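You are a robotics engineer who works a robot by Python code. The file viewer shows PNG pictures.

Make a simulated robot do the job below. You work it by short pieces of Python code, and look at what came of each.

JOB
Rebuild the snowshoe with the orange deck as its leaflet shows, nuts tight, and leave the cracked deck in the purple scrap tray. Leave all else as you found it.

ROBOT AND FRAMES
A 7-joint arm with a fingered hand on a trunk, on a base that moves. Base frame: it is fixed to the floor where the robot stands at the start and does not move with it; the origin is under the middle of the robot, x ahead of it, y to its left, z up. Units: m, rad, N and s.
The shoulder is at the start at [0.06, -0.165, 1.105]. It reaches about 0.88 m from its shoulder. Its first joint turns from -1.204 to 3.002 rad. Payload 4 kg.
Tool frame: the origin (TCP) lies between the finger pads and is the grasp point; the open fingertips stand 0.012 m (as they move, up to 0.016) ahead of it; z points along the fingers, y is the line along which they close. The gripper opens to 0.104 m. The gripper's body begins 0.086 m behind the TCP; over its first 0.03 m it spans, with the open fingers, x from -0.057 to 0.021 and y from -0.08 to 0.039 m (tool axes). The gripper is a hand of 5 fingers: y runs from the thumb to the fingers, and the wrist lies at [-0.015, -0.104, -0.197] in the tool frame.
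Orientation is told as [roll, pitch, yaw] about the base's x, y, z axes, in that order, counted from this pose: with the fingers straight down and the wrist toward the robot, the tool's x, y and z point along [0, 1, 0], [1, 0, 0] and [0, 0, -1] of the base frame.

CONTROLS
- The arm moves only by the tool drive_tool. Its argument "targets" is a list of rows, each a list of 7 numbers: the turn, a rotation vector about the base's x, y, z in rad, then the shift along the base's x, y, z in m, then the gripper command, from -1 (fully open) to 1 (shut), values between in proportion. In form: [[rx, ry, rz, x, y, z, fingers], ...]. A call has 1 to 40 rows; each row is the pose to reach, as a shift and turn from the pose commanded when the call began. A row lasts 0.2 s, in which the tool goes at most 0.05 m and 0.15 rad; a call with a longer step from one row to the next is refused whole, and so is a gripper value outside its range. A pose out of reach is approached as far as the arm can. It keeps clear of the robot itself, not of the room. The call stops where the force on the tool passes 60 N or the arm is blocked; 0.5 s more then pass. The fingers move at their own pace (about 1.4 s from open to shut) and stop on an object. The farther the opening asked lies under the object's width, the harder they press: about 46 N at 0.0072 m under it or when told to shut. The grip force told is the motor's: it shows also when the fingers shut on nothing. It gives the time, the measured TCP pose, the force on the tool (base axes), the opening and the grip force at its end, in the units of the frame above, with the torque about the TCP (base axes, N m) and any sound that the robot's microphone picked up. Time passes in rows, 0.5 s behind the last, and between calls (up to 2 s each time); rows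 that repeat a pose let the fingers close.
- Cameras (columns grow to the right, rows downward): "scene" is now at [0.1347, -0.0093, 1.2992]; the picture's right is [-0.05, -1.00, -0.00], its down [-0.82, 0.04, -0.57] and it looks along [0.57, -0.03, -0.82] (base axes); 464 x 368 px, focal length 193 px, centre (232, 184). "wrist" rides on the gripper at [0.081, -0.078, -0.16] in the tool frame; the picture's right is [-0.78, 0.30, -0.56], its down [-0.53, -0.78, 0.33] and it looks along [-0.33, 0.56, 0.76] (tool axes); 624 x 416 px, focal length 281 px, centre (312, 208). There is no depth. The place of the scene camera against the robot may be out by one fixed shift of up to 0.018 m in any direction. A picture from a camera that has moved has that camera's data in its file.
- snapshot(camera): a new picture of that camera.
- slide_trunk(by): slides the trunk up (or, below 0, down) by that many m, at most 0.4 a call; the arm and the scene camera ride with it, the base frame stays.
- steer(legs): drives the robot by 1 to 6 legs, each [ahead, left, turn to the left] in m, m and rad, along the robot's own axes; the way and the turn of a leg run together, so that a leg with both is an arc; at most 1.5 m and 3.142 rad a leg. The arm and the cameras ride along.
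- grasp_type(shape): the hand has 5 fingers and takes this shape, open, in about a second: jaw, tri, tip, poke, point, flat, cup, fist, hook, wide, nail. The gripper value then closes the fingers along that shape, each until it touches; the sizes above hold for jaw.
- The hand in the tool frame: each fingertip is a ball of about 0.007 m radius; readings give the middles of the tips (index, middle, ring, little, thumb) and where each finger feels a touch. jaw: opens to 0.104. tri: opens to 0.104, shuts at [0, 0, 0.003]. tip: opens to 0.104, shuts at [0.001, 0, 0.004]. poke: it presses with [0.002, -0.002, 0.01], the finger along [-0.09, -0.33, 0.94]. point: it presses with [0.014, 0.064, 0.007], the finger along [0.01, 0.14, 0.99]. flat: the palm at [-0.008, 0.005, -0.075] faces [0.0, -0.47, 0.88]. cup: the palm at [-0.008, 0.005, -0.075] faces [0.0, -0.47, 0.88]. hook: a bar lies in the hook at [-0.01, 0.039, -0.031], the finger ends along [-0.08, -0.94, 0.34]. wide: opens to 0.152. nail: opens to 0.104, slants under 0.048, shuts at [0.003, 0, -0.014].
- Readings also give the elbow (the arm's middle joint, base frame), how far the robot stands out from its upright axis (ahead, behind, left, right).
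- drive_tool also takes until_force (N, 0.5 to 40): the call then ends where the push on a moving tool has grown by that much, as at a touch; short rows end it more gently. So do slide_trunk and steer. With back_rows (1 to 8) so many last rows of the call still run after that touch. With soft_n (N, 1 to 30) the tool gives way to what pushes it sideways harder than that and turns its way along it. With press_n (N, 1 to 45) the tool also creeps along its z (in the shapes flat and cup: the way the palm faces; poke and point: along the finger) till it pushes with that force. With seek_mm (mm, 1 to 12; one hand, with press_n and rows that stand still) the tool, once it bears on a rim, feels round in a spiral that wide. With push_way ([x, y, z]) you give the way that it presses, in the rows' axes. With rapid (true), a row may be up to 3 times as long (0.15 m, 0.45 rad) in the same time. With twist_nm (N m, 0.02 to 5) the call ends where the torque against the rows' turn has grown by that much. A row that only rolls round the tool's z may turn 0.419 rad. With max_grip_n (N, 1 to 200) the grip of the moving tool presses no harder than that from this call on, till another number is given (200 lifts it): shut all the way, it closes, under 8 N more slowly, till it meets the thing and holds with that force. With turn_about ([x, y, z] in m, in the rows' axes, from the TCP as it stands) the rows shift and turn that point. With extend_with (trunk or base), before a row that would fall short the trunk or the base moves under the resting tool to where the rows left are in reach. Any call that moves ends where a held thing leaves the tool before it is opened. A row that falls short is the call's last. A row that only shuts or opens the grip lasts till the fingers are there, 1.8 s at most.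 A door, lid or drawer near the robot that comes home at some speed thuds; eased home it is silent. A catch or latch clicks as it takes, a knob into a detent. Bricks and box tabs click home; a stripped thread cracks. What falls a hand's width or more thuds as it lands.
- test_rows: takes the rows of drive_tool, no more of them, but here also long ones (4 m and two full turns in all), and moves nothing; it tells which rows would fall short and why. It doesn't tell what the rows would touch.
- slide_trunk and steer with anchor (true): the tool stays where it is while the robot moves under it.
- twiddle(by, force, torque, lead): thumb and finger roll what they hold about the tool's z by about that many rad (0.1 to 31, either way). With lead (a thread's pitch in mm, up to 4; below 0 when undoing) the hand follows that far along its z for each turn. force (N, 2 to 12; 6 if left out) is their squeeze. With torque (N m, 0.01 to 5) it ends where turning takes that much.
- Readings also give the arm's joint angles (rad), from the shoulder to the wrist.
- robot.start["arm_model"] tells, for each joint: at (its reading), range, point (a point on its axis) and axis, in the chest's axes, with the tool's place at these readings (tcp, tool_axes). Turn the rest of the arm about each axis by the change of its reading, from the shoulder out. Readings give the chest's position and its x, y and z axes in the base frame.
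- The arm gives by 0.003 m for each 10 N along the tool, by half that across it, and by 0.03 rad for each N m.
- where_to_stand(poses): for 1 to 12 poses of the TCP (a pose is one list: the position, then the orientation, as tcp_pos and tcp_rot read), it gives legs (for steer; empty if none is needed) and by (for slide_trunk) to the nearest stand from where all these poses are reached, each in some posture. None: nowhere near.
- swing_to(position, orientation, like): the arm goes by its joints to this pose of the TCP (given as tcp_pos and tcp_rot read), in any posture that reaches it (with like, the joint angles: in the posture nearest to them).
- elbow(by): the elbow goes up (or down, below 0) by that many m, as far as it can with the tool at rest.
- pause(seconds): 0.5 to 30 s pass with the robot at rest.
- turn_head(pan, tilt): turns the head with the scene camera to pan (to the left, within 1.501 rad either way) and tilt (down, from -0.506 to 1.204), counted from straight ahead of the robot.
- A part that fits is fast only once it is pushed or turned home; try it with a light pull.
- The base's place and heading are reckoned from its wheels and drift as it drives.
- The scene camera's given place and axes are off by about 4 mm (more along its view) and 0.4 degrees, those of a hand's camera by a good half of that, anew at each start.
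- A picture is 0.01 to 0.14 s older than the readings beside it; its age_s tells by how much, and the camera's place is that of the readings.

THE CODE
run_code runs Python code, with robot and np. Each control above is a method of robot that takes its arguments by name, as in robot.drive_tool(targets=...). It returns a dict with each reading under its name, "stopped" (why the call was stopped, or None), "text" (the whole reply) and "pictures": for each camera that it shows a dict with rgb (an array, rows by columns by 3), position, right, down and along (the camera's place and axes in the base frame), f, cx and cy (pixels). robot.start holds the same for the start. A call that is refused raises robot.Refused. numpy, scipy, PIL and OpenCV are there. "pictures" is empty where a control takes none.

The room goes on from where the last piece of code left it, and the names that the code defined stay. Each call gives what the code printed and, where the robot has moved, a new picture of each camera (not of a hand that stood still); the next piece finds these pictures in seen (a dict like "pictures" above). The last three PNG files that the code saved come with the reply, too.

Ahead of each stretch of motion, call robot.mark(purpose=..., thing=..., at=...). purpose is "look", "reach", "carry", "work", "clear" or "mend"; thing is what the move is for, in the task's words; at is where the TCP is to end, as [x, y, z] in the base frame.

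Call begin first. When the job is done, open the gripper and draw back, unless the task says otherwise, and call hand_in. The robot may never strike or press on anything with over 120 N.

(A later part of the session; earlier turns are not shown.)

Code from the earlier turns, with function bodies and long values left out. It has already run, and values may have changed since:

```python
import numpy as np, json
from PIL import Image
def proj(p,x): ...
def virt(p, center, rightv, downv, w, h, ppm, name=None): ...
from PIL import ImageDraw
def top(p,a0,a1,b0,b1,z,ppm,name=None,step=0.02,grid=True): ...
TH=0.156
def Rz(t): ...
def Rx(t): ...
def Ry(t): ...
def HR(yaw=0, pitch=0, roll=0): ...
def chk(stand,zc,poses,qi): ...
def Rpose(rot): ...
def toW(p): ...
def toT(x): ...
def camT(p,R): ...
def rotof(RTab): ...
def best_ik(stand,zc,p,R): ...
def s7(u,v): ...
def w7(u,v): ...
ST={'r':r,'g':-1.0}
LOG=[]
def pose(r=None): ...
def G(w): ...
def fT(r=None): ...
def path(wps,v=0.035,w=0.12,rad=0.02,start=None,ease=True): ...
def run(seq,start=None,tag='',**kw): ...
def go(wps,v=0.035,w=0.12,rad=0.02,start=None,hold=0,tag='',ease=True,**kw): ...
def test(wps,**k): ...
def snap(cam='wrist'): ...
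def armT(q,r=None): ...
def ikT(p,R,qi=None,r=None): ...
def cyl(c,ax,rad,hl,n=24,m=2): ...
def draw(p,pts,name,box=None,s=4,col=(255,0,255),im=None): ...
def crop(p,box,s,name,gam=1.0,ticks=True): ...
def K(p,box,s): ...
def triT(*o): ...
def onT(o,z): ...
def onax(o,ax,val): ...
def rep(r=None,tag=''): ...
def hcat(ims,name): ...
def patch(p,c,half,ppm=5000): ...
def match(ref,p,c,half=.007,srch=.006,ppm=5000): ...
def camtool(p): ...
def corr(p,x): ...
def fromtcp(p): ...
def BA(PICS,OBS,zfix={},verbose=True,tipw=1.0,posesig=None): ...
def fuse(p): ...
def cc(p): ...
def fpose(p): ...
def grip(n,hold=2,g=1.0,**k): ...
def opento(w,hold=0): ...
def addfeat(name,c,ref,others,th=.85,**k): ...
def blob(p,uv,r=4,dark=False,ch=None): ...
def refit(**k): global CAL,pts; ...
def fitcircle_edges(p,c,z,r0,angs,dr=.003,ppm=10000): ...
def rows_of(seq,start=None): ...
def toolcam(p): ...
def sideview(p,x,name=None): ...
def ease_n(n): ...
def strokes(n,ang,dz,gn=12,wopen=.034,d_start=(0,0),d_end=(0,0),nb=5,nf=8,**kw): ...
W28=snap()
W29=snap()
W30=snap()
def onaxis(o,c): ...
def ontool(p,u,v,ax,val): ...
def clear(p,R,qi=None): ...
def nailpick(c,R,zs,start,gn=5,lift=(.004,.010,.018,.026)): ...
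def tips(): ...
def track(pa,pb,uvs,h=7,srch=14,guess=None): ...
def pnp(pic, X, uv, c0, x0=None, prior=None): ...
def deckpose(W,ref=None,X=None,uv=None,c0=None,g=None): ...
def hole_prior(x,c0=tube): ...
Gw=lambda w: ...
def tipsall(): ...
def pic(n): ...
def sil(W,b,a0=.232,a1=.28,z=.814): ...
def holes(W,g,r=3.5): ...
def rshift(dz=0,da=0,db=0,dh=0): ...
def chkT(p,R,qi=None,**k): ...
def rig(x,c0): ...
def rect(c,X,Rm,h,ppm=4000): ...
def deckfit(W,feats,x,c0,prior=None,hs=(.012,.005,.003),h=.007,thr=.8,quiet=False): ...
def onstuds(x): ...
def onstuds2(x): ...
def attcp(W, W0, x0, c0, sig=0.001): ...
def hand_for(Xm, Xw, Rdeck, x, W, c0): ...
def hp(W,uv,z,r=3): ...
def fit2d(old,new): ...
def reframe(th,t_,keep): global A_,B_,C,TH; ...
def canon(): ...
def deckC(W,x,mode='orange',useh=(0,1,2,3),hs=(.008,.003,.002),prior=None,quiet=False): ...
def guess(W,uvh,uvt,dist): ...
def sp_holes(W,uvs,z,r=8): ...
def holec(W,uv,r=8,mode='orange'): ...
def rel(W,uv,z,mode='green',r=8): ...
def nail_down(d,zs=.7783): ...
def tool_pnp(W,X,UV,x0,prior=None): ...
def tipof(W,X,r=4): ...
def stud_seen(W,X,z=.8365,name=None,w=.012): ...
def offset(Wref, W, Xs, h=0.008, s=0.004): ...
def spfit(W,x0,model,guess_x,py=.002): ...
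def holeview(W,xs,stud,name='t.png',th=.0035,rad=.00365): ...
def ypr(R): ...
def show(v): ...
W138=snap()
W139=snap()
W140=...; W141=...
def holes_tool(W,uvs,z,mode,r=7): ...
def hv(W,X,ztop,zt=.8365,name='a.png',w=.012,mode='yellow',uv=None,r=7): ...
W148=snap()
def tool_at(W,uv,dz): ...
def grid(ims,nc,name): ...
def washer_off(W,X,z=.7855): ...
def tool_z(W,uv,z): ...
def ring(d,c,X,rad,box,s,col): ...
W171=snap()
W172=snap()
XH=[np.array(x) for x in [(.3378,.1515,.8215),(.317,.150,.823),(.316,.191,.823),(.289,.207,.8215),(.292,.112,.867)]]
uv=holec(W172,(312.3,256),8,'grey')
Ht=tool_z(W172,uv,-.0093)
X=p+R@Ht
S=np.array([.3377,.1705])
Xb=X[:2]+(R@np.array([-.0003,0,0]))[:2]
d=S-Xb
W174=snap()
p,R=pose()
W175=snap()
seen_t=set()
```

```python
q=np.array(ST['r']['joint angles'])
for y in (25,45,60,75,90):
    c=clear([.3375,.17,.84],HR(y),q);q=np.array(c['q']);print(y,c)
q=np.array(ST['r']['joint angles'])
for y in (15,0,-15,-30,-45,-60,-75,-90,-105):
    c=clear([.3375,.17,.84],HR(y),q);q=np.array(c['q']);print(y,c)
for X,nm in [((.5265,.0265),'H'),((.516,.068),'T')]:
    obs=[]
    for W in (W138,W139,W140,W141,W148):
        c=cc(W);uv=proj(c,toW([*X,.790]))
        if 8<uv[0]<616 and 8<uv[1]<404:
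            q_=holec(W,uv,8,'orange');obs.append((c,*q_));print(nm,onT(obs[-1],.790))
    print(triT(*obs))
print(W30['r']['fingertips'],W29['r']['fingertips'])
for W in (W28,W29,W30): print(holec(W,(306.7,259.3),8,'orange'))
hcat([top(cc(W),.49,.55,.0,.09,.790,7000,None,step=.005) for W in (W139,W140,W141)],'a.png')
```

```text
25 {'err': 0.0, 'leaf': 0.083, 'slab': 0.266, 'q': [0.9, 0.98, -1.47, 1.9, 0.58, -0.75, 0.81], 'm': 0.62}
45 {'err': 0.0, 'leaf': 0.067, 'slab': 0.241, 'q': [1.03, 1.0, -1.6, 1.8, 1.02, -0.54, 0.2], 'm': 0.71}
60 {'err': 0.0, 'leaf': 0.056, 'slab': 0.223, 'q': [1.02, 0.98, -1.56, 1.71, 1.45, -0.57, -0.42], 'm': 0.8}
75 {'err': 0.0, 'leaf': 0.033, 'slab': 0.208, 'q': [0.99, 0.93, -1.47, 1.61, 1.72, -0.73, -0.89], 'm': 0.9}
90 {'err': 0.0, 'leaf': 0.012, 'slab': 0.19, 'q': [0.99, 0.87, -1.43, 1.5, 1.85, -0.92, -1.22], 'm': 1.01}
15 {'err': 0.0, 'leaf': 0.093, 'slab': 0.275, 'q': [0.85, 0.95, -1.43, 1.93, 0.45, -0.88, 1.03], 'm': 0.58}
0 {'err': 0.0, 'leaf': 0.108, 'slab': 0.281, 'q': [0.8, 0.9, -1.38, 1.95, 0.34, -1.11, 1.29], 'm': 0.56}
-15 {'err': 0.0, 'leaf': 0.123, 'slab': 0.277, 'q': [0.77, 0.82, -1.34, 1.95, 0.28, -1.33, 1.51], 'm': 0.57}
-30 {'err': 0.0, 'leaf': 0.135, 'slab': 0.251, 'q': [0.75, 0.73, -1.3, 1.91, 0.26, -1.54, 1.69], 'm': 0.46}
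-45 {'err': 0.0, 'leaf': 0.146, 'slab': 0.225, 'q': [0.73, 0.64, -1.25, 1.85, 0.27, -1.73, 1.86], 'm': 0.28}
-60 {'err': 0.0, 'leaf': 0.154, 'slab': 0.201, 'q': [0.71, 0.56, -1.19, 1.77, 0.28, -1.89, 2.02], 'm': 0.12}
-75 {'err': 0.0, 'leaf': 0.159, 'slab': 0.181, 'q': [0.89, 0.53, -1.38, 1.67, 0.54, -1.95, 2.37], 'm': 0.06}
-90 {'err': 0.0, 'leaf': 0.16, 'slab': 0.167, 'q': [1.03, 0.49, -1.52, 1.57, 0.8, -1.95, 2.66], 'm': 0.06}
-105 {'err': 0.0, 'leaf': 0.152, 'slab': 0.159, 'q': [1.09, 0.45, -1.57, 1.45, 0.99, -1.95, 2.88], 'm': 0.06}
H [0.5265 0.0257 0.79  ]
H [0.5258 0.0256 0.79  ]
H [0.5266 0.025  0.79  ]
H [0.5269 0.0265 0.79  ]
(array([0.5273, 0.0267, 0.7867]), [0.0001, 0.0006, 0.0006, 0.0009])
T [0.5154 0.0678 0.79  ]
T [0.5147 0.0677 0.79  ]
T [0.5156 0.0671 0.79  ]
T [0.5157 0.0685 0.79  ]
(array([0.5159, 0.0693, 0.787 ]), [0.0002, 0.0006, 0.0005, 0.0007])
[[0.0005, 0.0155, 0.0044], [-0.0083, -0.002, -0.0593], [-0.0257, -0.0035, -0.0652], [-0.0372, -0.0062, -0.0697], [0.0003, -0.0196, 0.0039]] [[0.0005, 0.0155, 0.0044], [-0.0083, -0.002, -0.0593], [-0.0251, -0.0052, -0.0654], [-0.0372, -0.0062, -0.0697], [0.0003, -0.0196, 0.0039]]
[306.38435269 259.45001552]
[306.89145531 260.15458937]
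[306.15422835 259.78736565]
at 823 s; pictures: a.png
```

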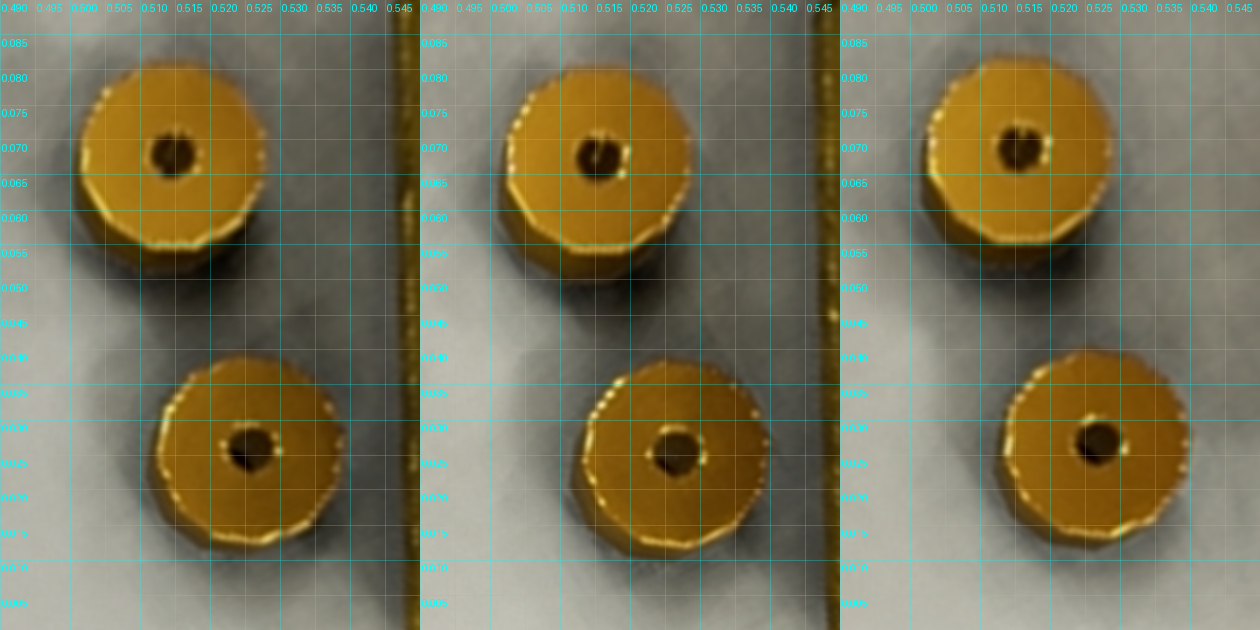

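```python
p,R=pose()
RN=HR(62,0,0);cN=np.array([.5265,.0258]);TM=np.array([.0005,-.0015,0]);t=np.r_[cN,0]-RN@TM
wps=[([p[0]+.004,p[1]-.002,.885],HR(26,0,8),None),([.41,.10,.893],HR(38,0,3),None),([t[0]-.008,t[1]+.003,.86],HR(60),None),([t[0],t[1],.845],RN,None)]
q=np.array(ST['r']['joint angles'])
for s in path(wps,v=.035,w=.13)[::2]:
    c=clear(s[0],s[1],q);q=np.array(c['q']);print(s[0].round(3),ypr(s[1]),c)
print(clear([*t[:2],.792],RN,q))
test(wps+[([*t[:2],.792],RN,None)],v=.035,w=.13)
```

```text
[0.339 0.172 0.871] [25.7 -0.1  9.1] {'err': 0.0, 'leaf': 0.07, 'slab': 0.24, 'q': [0.99, 1.05, -1.5, 1.89, 0.9, -0.63, 0.65], 'm': 0.63}
[0.375 0.136 0.889] [31.9  0.1  5.5] {'err': 0.0, 'leaf': 0.088, 'slab': 0.266, 'q': [1.02, 1.2, -1.53, 2.01, 0.97, -0.59, 0.47], 'm': 0.51}
[0.42  0.094 0.89 ] [40.   0.   2.7] {'err': 0.0, 'leaf': 0.117, 'slab': 0.3, 'q': [1.01, 1.37, -1.58, 2.06, 1.17, -0.49, 0.11], 'm': 0.45}
[0.47  0.061 0.874] [50.4  0.1  1.3] {'err': 0.0, 'leaf': 0.131, 'slab': 0.332, 'q': [0.95, 1.49, -1.59, 2.0, 1.67, -0.43, -0.61], 'm': 0.52}
[0.519 0.03  0.855] [60.5  0.   0. ] {'err': 0.0, 'leaf': 0.14, 'slab': 0.354, 'q': [0.9, 1.55, -1.61, 1.89, 2.11, -0.5, -1.28], 'm': 0.62}
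{'err': 0.0, 'leaf': 0.109, 'slab': 0.368, 'q': [0.77, 1.43, -1.61, 1.73, 2.3, -0.44, -1.54], 'm': 0.56}
every row is in reach
fingertips at the last pose, as now bent (base frame): [[0.899, -0.247, 0.805], [0.927, -0.247, 0.838], [0.936, -0.232, 0.847], [0.941, -0.222, 0.854], [0.942, -0.263, 0.806]]
at 823 s; pictures: scene, wrist
```

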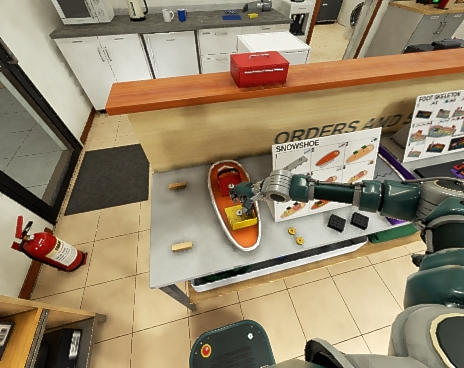

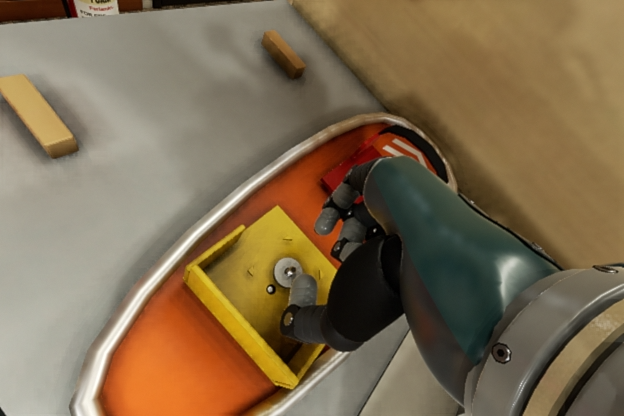

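```python
robot.mark(purpose='reach',thing='brass thumb nut (heel)',at=toW([*t[:2],.792]).tolist())
r=go(wps,v=.03,w=.11)
cmd=ST['cmd']
r=robot.grasp_type(shape='tip');ST['r']=r;ST['g']=-1
r=go([([t[0],t[1],.825],RN,G(.06)),([t[0],t[1],.812],RN,G(.04)),([t[0],t[1],.805],RN,G(.038))],v=.007,start=cmd,hold=1);tipsall()
W176=snap()
def nut_off(W,X,z=.790):
    c=cc(W);Q=onT((c,*holec(W,proj(c,toW([*X,z])),8,'orange')),z);p,R=fpose(W);d=Q-(p+R@TM);print('nut',Q,'off',d[:2].round(4));return d[:2]
d=nut_off(W176,cN)
top(cc(W176),.49,.56,-.01,.06,.790,10000,'a.png',step=.005)
```

```text
p [0.5257 0.0224 0.8437] ypr [61.7  0.3  0.1] F [-0.2  0.3  0. ] M [ 0.01 -0.03  0.  ] w 0.0299 gf 0.1 q [0.89, 1.55, -1.64, 1.87, 2.17, -0.49, -1.36] {}
 p [0.5263 0.0227 0.8042] ypr [61.6  0.2  0.1] F [-0.9 -0.7  0.1] M [-0.02 -0.01  0.01] w 0.0382 gf 0.1 q [0.83, 1.47, -1.66, 1.78, 2.26, -0.43, -1.49] {}
   tool [[0.0003, 0.0258, 0.004], [-0.0094, -0.0036, -0.0466], [-0.0248, -0.0073, -0.0544], [0.0001, -0.0263, 0.0032]]
   table [[0.5035, 0.0348, 0.8003], [0.5341, 0.0293, 0.8508], [0.5447, 0.041, 0.8586], [0.5494, 0.0101, 0.8009]]
nut [0.5254 0.025  0.79  ] off [-0.0009  0.0036]
at 829 s; pictures: scene, wrist, a.png
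```

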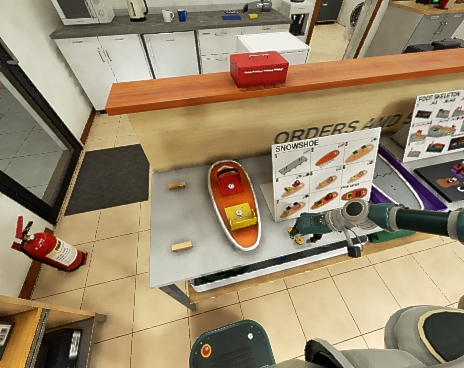

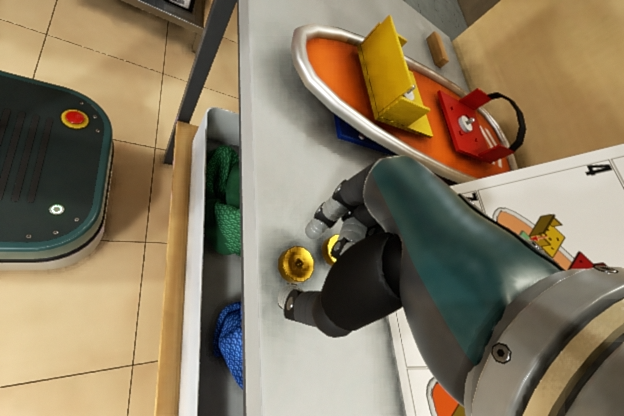

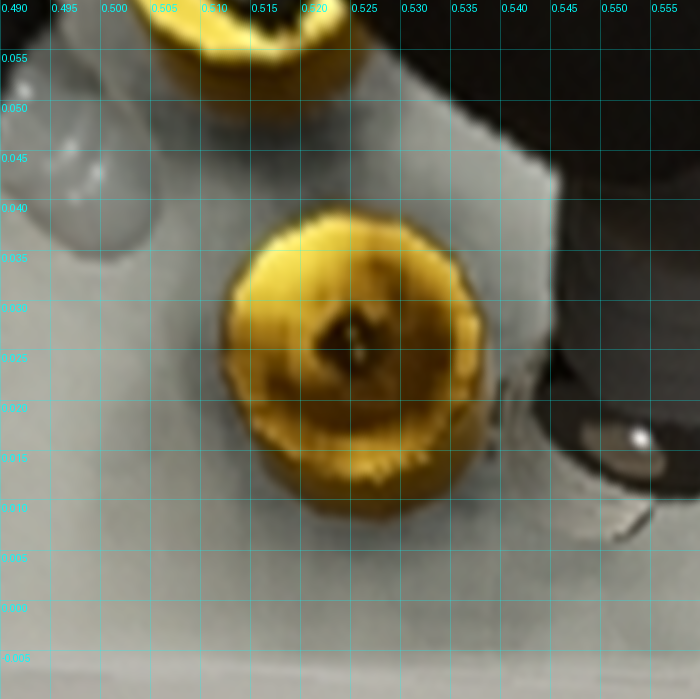

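```python
p,R=pose();d=np.array([-.001,.004])
r=go([([p[0]+d[0],p[1]+d[1],.799],R,None),([p[0]+d[0],p[1]+d[1],.7905],R,None)],v=.003,rad=.001,until_force=2.5);tipsall()
W177=snap()
d=nut_off(W177,cN,.7885);print(R.T@np.r_[d,0])
top(cc(W177),.49,.56,-.01,.06,.7885,10000,'a.png',step=.005)
```

```text
p [0.5247 0.0272 0.7913] ypr [61.6  0.2  0.1] F [-0.2  0.2 -0.3] M [-0.01  0.   -0.01] w 0.0379 gf 0.1 q [0.81, 1.44, -1.65, 1.74, 2.29, -0.42, -1.52] {'stopped': "stopped in row 7: the force on the tool changed by as much as was asked; the commanded pose now lies on the row's line, as far along as the tool got"}
   tool [[0.0003, 0.0258, 0.004], [-0.0094, -0.0036, -0.0466], [-0.0248, -0.0073, -0.0544], [0.0001, -0.0263, 0.0032]]
   table [[0.5019, 0.0392, 0.7874], [0.5325, 0.0337, 0.8379], [0.5431, 0.0455, 0.8457], [0.5478, 0.0146, 0.788]]
nut [0.5263 0.0255 0.7885] off [ 0.0007 -0.0007]
[ 2.57234978e-04 -9.06813474e-04 -2.46321488e-06]
at 831 s; pictures: scene, wrist, a.png
```

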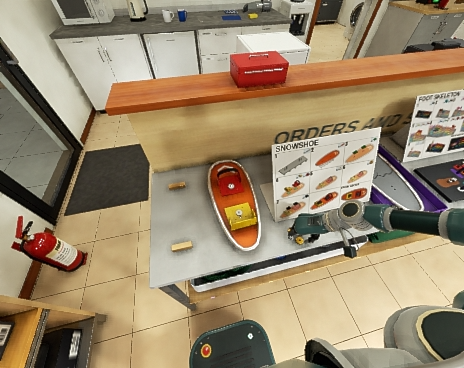

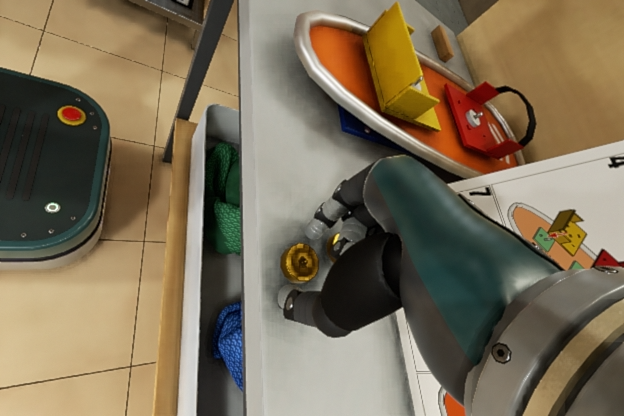

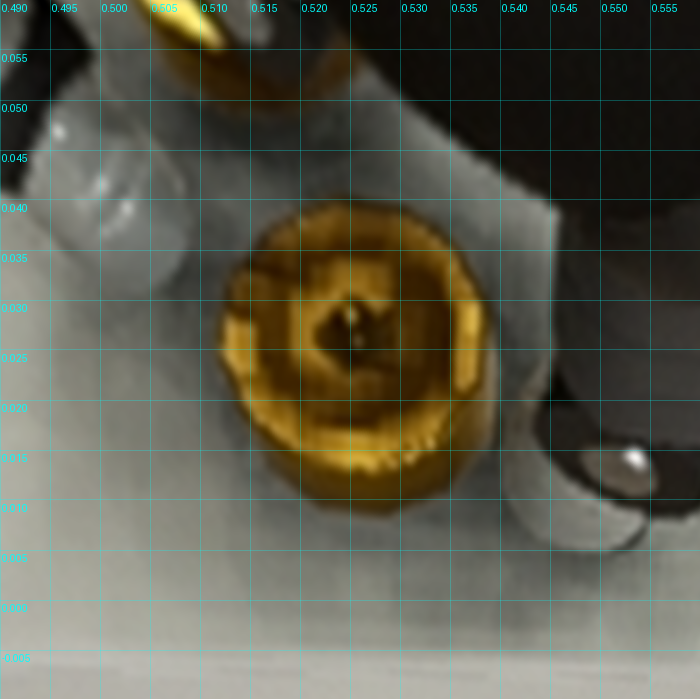

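```python
for W,uv in ((W177,(299.8,263.3)),(W176,(296.2,264.3)),(W30,(306.2,259.8)),(W28,(306.4,259.5))):
    print([tool_z(W,uv,z).tolist() for z in (-.002,.002,.006)], fpose(W)[0][2])
def nutview(W,z,name=None):
    c=toolcam(W);im=virt(c,np.array([0,0,z]),np.array([-1.,0,0]),np.array([0,-1.,0]),.05,.05,10000);im=Image.fromarray(((im/255.)**.7*255).astype('uint8'));d=ImageDraw.Draw(im,'RGBA')
    for k in range(0,501,50): d.line([(k,0),(k,500)],fill=(0,255,255,60));d.line([(0,k),(500,k)],fill=(0,255,255,60))
    return im
hcat([nutview(W177,.003),nutview(W30,-.001),nutview(W28,-.001)],'a.png')
hcat([crop(W177,(320,60,520,200),4,None,gam=.8),crop(W176,(260,200,380,320),5,None,gam=.8)],'b.png')
for n in ['W%d'%i for i in range(15,31)]:
    if n in globals(): print(n,fpose(globals()[n])[0].round(4),ypr(fpose(globals()[n])[1]))
```

```text
[[0.0046, -0.0055, -0.002], [0.0027, -0.0037, 0.002], [0.0008, -0.0019, 0.006]] 0.7913213920492437
[[0.0069, -0.0074, -0.002], [0.005, -0.0057, 0.002], [0.0032, -0.0039, 0.006]] 0.8041654967130613
[[0.001, -0.0009, -0.002], [-0.001, 0.0011, 0.002], [-0.003, 0.003, 0.006]] 0.7927993651760228
[[0.0009, -0.0006, -0.002], [-0.0011, 0.0013, 0.002], [-0.0031, 0.0033, 0.006]] 0.839562831329763
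W15 [0.3381 0.2906 0.8469] [-90.2  -0.3   5.2]
W16 [0.6996 0.0494 0.7934] [-44.6   0.    5.1]
W17 [0.3363 0.1509 0.915 ] [44.7 -0.2 -0.1]
W18 [0.3385 0.1691 0.8585] [45.2  0.3  0.1]
W19 [0.3357 0.1686 0.8373] [45.2 -0.1 -0.1]
W20 [0.3372 0.1689 0.8406] [45.1 -0.3 -0.4]
W21 [0.336  0.1698 0.8438] [45.7 -0.5 -1.3]
W22 [0.335  0.1677 0.8501] [-165.1    0.6   -0.6]
W23 [0.525  0.0264 0.7926] [20.2  0.2  0. ]
W24 [0.3395 0.2981 0.8858] [-1.099e+02 -0.000e+00 -1.000e-01]
W25 [0.3377 0.2975 0.8375] [-1.139e+02  3.000e-01  1.000e-01]
W26 [0.3389 0.2963 0.837 ] [-45.7   0.4  -0.3]
W27 [0.3392 0.2967 0.8391] [-45.8   0.2  -0.3]
W28 [0.3385 0.2982 0.8396] [-46.2   0.3  -0.3]
W29 [0.3381 0.2971 0.8477] [-45.9   0.3  -0.3]
W30 [0.5159 0.0667 0.7928] [-44.9   0.1   0.1]
at 831 s; pictures: a.png, b.png
```

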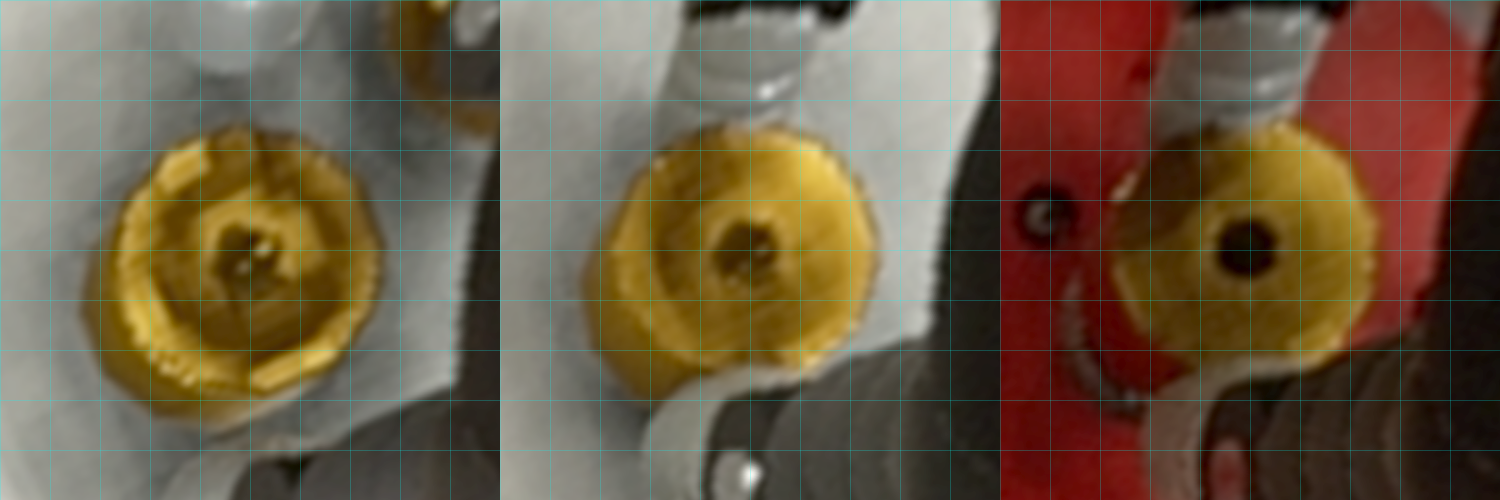

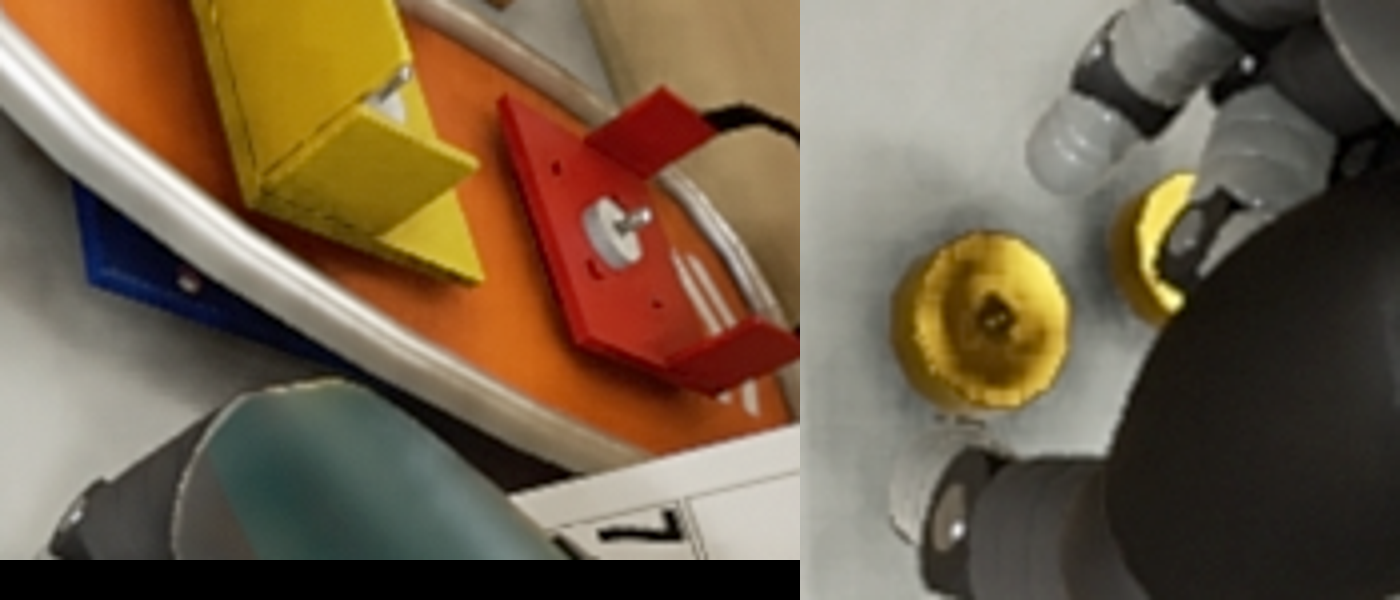

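```python
p,R=pose()
r=go([(p+[0,0,-.0018],R,None)],v=.001,rad=.0005,until_force=3)
grip(10,hold=3);tipsall()
W178=snap();p,R=pose()
robot.mark(purpose='carry',thing='brass thumb nut (heel)',at=toW([.3375,.17,.84]).tolist())
run([(p+[0,0,z],R,1.) for z in (.003,.009,.017,.026,.034)]);W179=snap();tipsall()
hcat([nutview(W178,.001),nutview(W179,.001)],'a.png')
```

```text
p [0.5261 0.0274 0.7927] ypr [61.6  0.2  0.1] F [ 0.1  0.9 -0.4] M [ 0.01 -0.01  0.02] w 0.038 gf 0.1 q [0.8, 1.44, -1.65, 1.74, 2.29, -0.42, -1.52] {'stopped': "stopped in row 4: the force on the tool changed by as much as was asked; the commanded pose now lies on the row's line, as far along as the tool got"}
grip p [0.5258 0.0278 0.7926] ypr [61.6  0.3  0.1] F [-0.5  0.2  1.1] M [ 0.01 -0.01 -0.02] w 0.0224 gf 10.1 q [0.8, 1.44, -1.65, 1.74, 2.29, -0.42, -1.52] {'mean force': [0.15, 0.08, 0.82], 'touch': [[0.0, 0.0132, 0.0053], None, None, None, [-0.0003, -0.014, 0.0027]]}
   tool [[0.0005, 0.0166, 0.0048], [-0.0082, -0.0035, -0.0502], [-0.0252, -0.0074, -0.0575], [0.0, -0.0175, 0.002]]
   table [[0.511, 0.0352, 0.7879], [0.5331, 0.0332, 0.8428], [0.5446, 0.0463, 0.85], [0.5412, 0.0194, 0.7905]]
 p [0.5243 0.0275 0.826 ] ypr [61.6  0.2  0.1] F [ 0.2 -0.  -0.4] M [-0.   -0.02  0.03] w 0.0204 gf 10.2 q [0.85, 1.5, -1.62, 1.83, 2.19, -0.47, -1.4] {'touch': [[0.0012, 0.012, 0.0041], None, None, None, [0.0012, -0.0131, 0.0035]]}
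   tool [[0.0011, 0.0154, 0.0046], [-0.0077, -0.0028, -0.0594], [-0.0248, -0.004, -0.0654], [0.0013, -0.0176, 0.0026]]
   table [[0.5102, 0.0339, 0.8214], [0.5306, 0.0329, 0.8854], [0.5398, 0.0474, 0.8914], [0.5391, 0.018, 0.8233]]
at 836 s; pictures: scene, wrist, a.png
```

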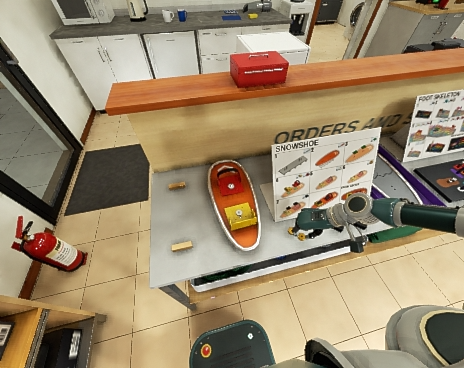

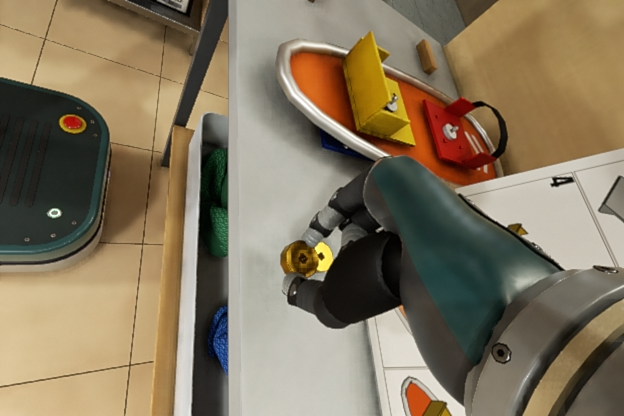

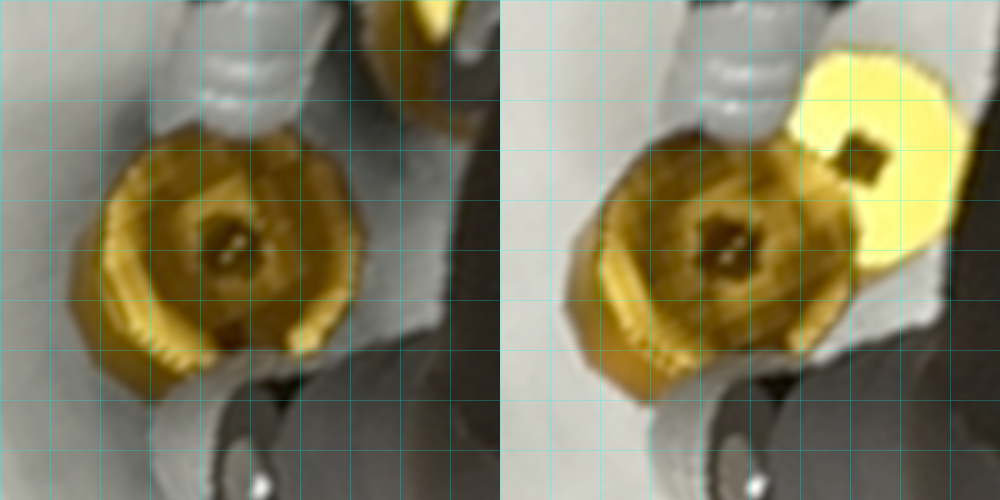

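```python
HN=np.array([.0022,0,.001])
RH=HR(62,0,0)
tgt=np.array([.3375,.1700,0])-RH@HN;print(tgt)
wps=[([.505,.04,.885],RH,None),([.41,.11,.902],RH,None),([tgt[0]+.005,tgt[1]-.003,.897],RH,None),([tgt[0],tgt[1],.886],RH,None)]
q=np.array(ST['r']['joint angles'])
for s in path(wps,v=.026,w=.12)[::2]:
    c=clear(s[0],s[1],q);q=np.array(c['q']);print(s[0].round(3),ypr(s[1]),c)
r=go(wps,v=.026,w=.12)
r=go([([tgt[0],tgt[1],.875],RH,None)],v=.004,start=ST['cmd'],hold=1)
W180=snap()
hcat([crop(W180,(245,220,335,310),7,None,gam=.7),top(cc(W180),.32,.36,.15,.19,.8365,16000,None,step=.005)],'a.png');nutview(W180,.001).save('b.png')
```

```text
[0.33853284 0.17194248 0.001     ]
[0.521 0.029 0.835] [61.6  0.1  0. ] {'err': 0.0, 'leaf': 0.129, 'slab': 0.355, 'q': [0.86, 1.51, -1.62, 1.84, 2.17, -0.48, -1.37], 'm': 0.68}
[0.505 0.04  0.877] [62.  0.  0.] {'err': 0.0, 'leaf': 0.141, 'slab': 0.341, 'q': [0.93, 1.55, -1.56, 1.93, 2.02, -0.56, -1.16], 'm': 0.58}
[0.471 0.065 0.891] [62.  0.  0.] {'err': 0.0, 'leaf': 0.126, 'slab': 0.313, 'q': [0.98, 1.48, -1.54, 1.96, 1.86, -0.59, -0.93], 'm': 0.55}
[0.433 0.093 0.898] [62.  0.  0.] {'err': 0.0, 'leaf': 0.105, 'slab': 0.278, 'q': [1.03, 1.37, -1.53, 1.96, 1.72, -0.62, -0.72], 'm': 0.55}
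[0.395 0.123 0.901] [62.  0.  0.] {'err': 0.0, 'leaf': 0.082, 'slab': 0.245, 'q': [1.07, 1.24, -1.53, 1.92, 1.61, -0.65, -0.57], 'm': 0.59}
[0.36  0.155 0.898] [62.  0.  0.] {'err': 0.0, 'leaf': 0.067, 'slab': 0.213, 'q': [1.1, 1.1, -1.53, 1.85, 1.55, -0.67, -0.47], 'm': 0.67}
[0.339 0.172 0.886] [62.  0.  0.] {'err': 0.0, 'leaf': 0.067, 'slab': 0.199, 'q': [1.1, 1.02, -1.53, 1.78, 1.51, -0.66, -0.43], 'm': 0.73}
 p [0.3399 0.1719 0.8856] ypr [62.3 -0.2 -0.2] F [ 0.3 -0.2  0. ] M [-0.04  0.01 -0.01] w 0.0204 gf 9.9 q [1.09, 1.02, -1.52, 1.79, 1.48, -0.67, -0.41] {'touch': [[0.0014, 0.0115, 0.0046], None, None, None, [0.0009, -0.0135, 0.003]]}
 p [0.3383 0.1725 0.8749] ypr [62.3 -0.2 -0.3] F [-0.5  0.6 -0.7] M [-0.02 -0.04 -0.02] w 0.0204 gf 10.1 q [1.07, 1.01, -1.52, 1.77, 1.48, -0.65, -0.43] {'touch': [[0.0008, 0.0117, 0.0043], None, None, None, [0.0008, -0.013, 0.003]]}
at 840 s; pictures: scene, wrist, a.png, b.png
```

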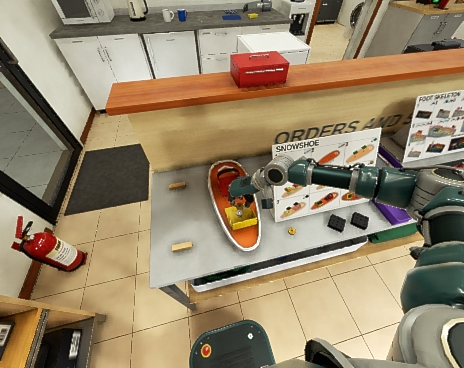

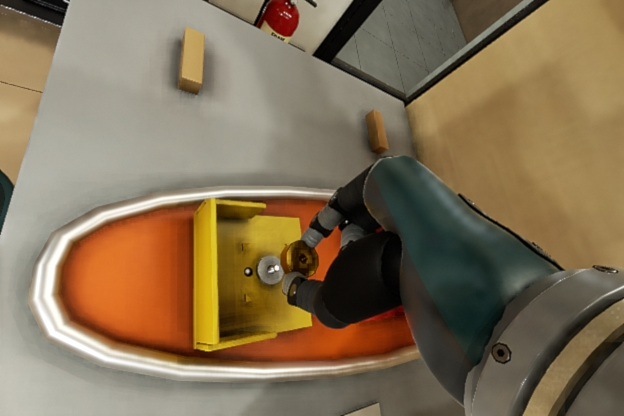

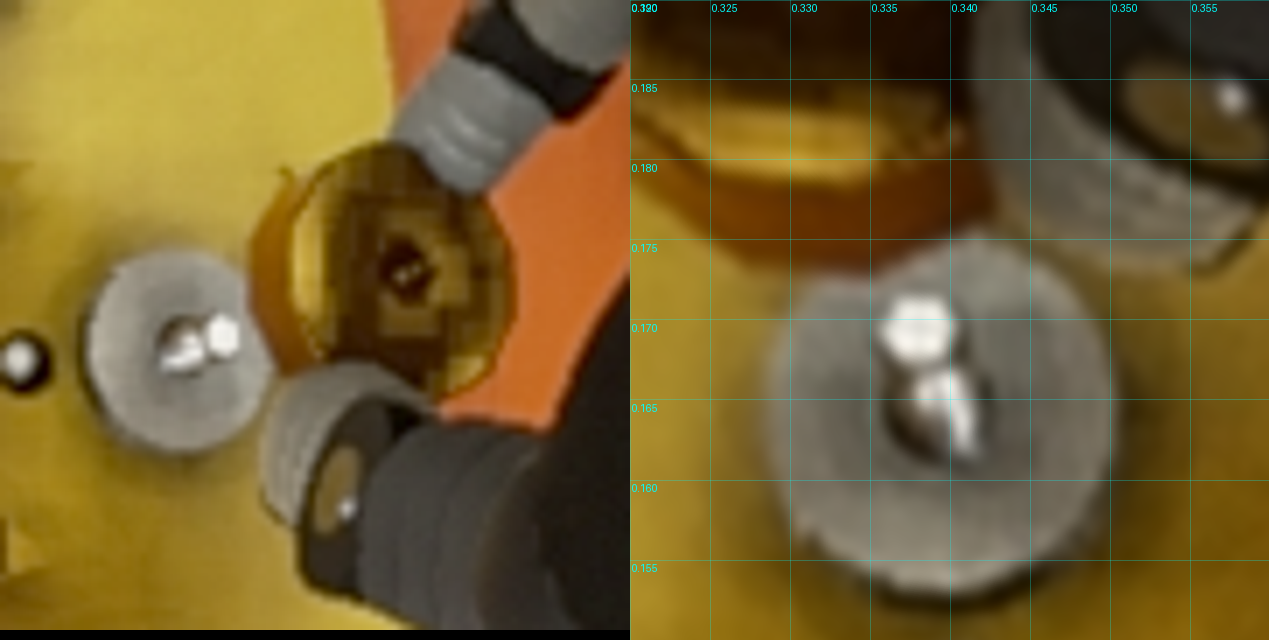

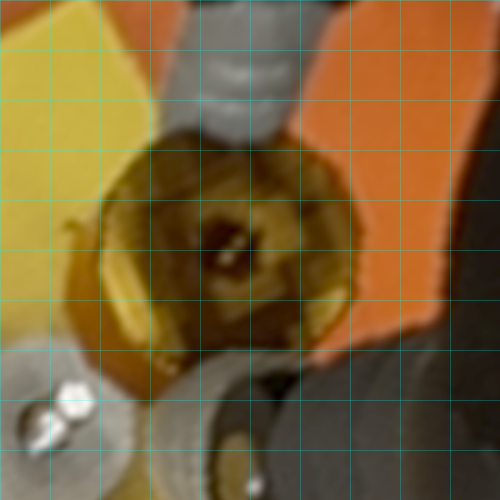

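```python
HN=np.array([.0022,-.0006,.0095]);SREF=np.array([.338,.1693])
p,R=fpose(W180);d=SREF-(p+R@HN)[:2];print('d',d)
p,R=pose()
r=go([([p[0]+d[0],p[1]+d[1],.862],R,None),([p[0]+d[0],p[1]+d[1],.8515],R,None)],v=.005,rad=.001,until_force=3)
W181=snap()
print(onT((cc(W180),245+22/7,220+360/7),.8215))
XH=[np.array(x) for x in [(.3385,.1511,.8215),(.318,.150,.823),(.359,.151,.823),(.316,.191,.823),(.289,.207,.8215),(.358,.191,.823)]]
D=offset(W180,W181,XH,h=.005)
p,R=fpose(W181);print('hole',p+R@HN)
hcat([crop(W181,(245,220,335,310),6,None,gam=.7),nutview(W181,.001)],'a.png')
```

```text
d [-0.00020145 -0.00102017]
 p [0.338  0.1722 0.8511] ypr [62.3 -0.2 -0.2] F [-0.9  0.3 -1.6] M [ 0.01 -0.    0.01] w 0.0204 gf 10.1 q [1.05, 0.98, -1.56, 1.73, 1.48, -0.6, -0.46] {'touch': [[0.0009, 0.0113, 0.0036], None, None, None, [0.0021, -0.013, 0.0035]]}
[0.3382 0.1515 0.8215]
offsets mm [[-1.4, 0.3], [-1.4, 0.4], [-1.5, 0.4]]
hole [0.3376812  0.16931464 0.84130123]
at 842 s; pictures: scene, wrist, a.png
```

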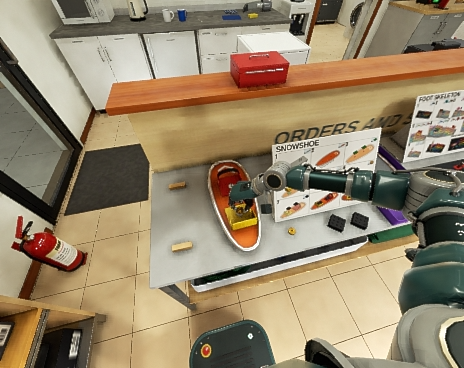

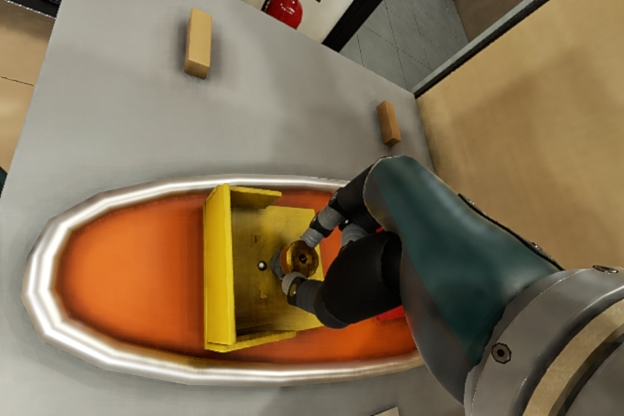

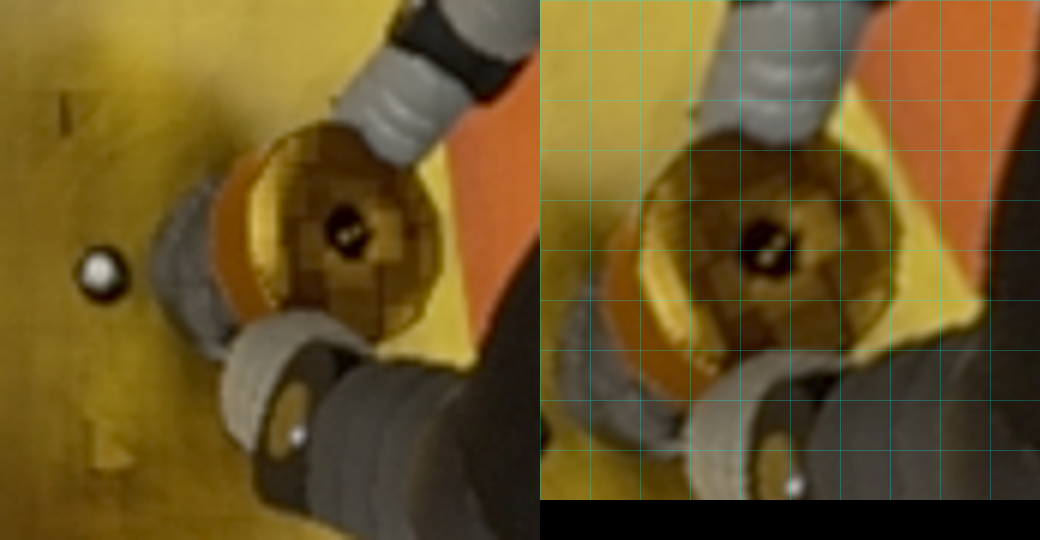

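```python
p,R=pose();d=np.array([-.0011,.0004])
r=go([([p[0]+d[0],p[1]+d[1],.8495],R,None),([p[0]+d[0],p[1]+d[1],.838],R,None)],v=.0015,rad=.0005,until_force=3)
W182=snap()
D=offset(W180,W182,XH,h=.005)
p,R=fpose(W182);print('hole',p+R@HN)
hcat([crop(W182,(245,220,335,310),6,None,gam=.7),nutview(W182,.001)],'a.png')
```

```text
p [0.3382 0.1715 0.8446] ypr [62.3 -0.2 -0.2] F [ 1.3 -1.3  0.6] M [-0.01  0.04  0.01] w 0.0203 gf 10.3 q [1.04, 0.97, -1.56, 1.71, 1.48, -0.59, -0.47] {'stopped': "stopped in row 9: the force on the tool changed by as much as was asked; the commanded pose now lies on the row's line, as far along as the tool got", 'touch': [[0.0011, 0.0105, 0.0041], None, None, None, [0.0011, -0.0133, 0.0029]]}
offsets mm [[-1.0, -0.1], [-1.1, 0.1], [-1.6, -0.4]]
hole [0.33743319 0.16917977 0.83413306]
at 844 s; pictures: scene, wrist, a.png
```

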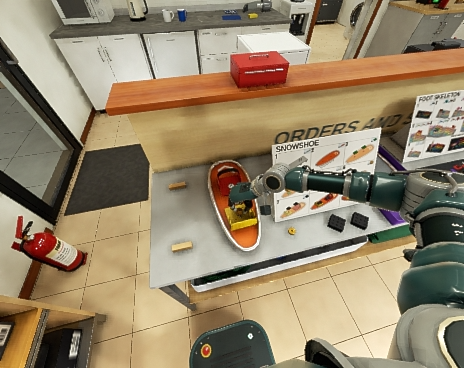

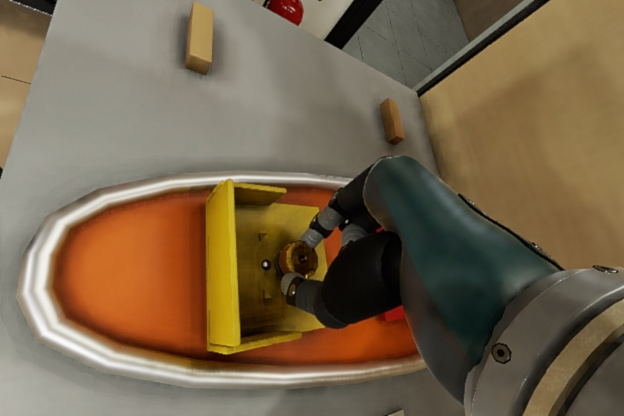

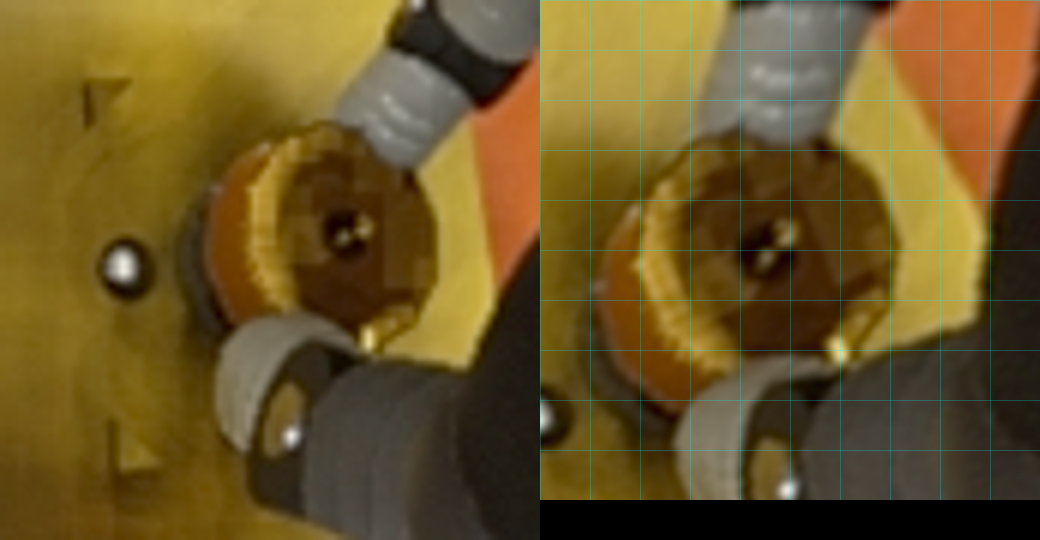

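```python
p,R=pose();d=np.array([.0003,-.0007])
r=go([([p[0]+d[0],p[1]+d[1],p[2]-.001],R,None),([p[0]+d[0],p[1]+d[1],.8385],R,None)],v=.0012,rad=.0005,until_force=3.5)
r=robot.pause(seconds=.5);ST['r']=r;rep()
W183=snap()
D=offset(W180,W183,XH,h=.005)
p,R=fpose(W183);print('hole',p+R@HN)
hcat([crop(W183,(245,220,335,310),6,None,gam=.7),nutview(W183,.001)],'a.png')
```

```text
p [0.3378 0.1711 0.8445] ypr [62.3 -0.1 -0.3] F [2.1 1.9 0.6] M [-0.01  0.03  0.01] w 0.0203 gf 10.0 q [1.04, 0.98, -1.56, 1.72, 1.48, -0.59, -0.46] {'stopped': "stopped in row 5: the force on the tool changed by as much as was asked; the commanded pose now lies on the row's line, as far along as the tool got", 'touch': [[0.0014, 0.0117, 0.0041], None, None, None, [0.0011, -0.0137, 0.0029]]}
 p [0.3382 0.171  0.8434] ypr [62.3 -0.1 -0.3] F [-0.8  1.9  0.4] M [-0.01  0.02 -0.02] w 0.0203 gf 9.8 q [1.04, 0.98, -1.56, 1.72, 1.48, -0.59, -0.46] {'mean force': [0.74, 1.92, 0.65], 'touch': [[0.0013, 0.0119, 0.0042], None, None, None, [0.0017, -0.0132, 0.0028]]}
offsets mm [[-1.0, 0.8]]
hole [0.33746413 0.16933746 0.83378775]
at 846 s; pictures: scene, wrist, a.png
```

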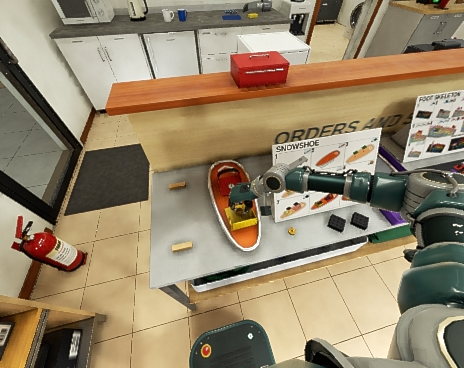

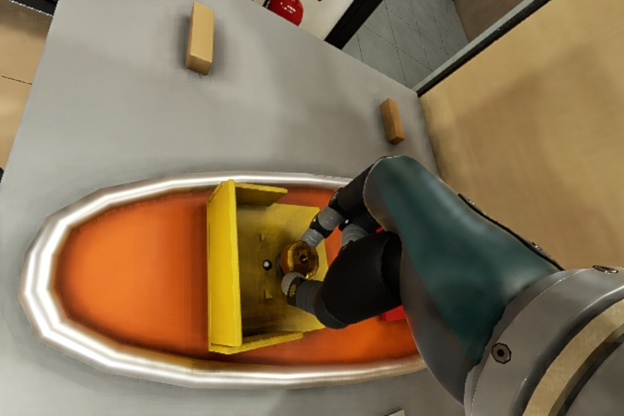

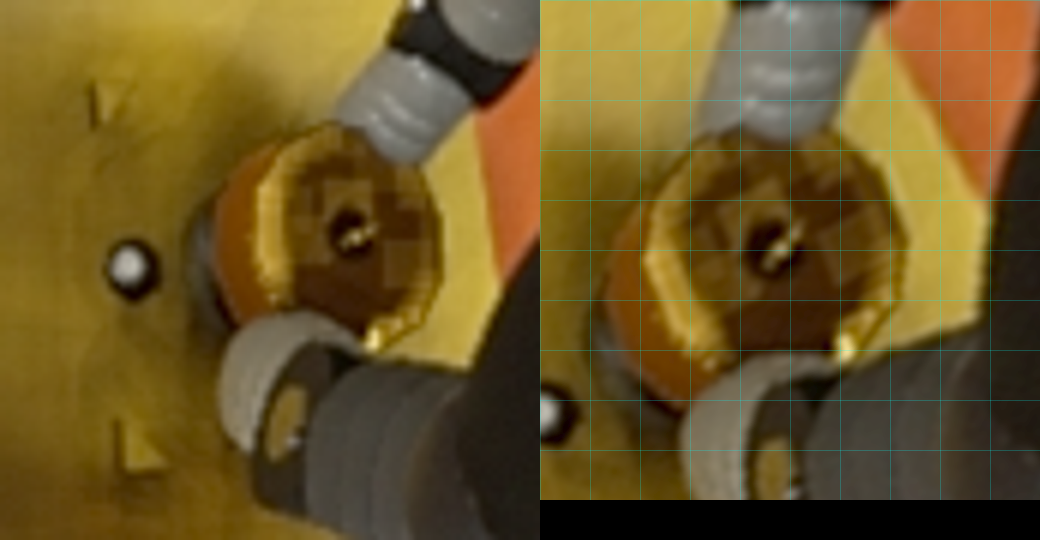

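```python
robot.mark(purpose='work',thing='brass thumb nut (heel)',at=toW([.338,.171,.840]).tolist())
dw=Rz(TH)@np.array([.0002,.0004,0])
r=robot.drive_tool(targets=[[0,0,0,float(dw[0]),float(dw[1]),0,1.]]*6,press_n=3);ST['r']=r;rep()
W184=snap()
D=offset(W180,W184,XH,h=.005)
p,R=fpose(W184);print('hole',p+R@HN)
hcat([crop(W184,(245,220,335,310),6,None,gam=.7),nutview(W184,.001)],'a.png')
```

```text
p [0.3385 0.1709 0.8431] ypr [62.3 -0.1 -0.3] F [-0.7  1.8  2.1] M [-0.    0.04  0.02] w 0.0203 gf 9.7 q [1.03, 0.98, -1.56, 1.72, 1.48, -0.59, -0.47] {'mean force': [-0.71, 1.47, 2.57], 'touch': [[0.0013, 0.0114, 0.0042], None, None, None, [0.0011, -0.0134, 0.0034]]}
offsets mm [[-1.0, 0.8]]
hole [0.33774055 0.16922401 0.83347681]
at 848 s; pictures: scene, wrist, a.png
```

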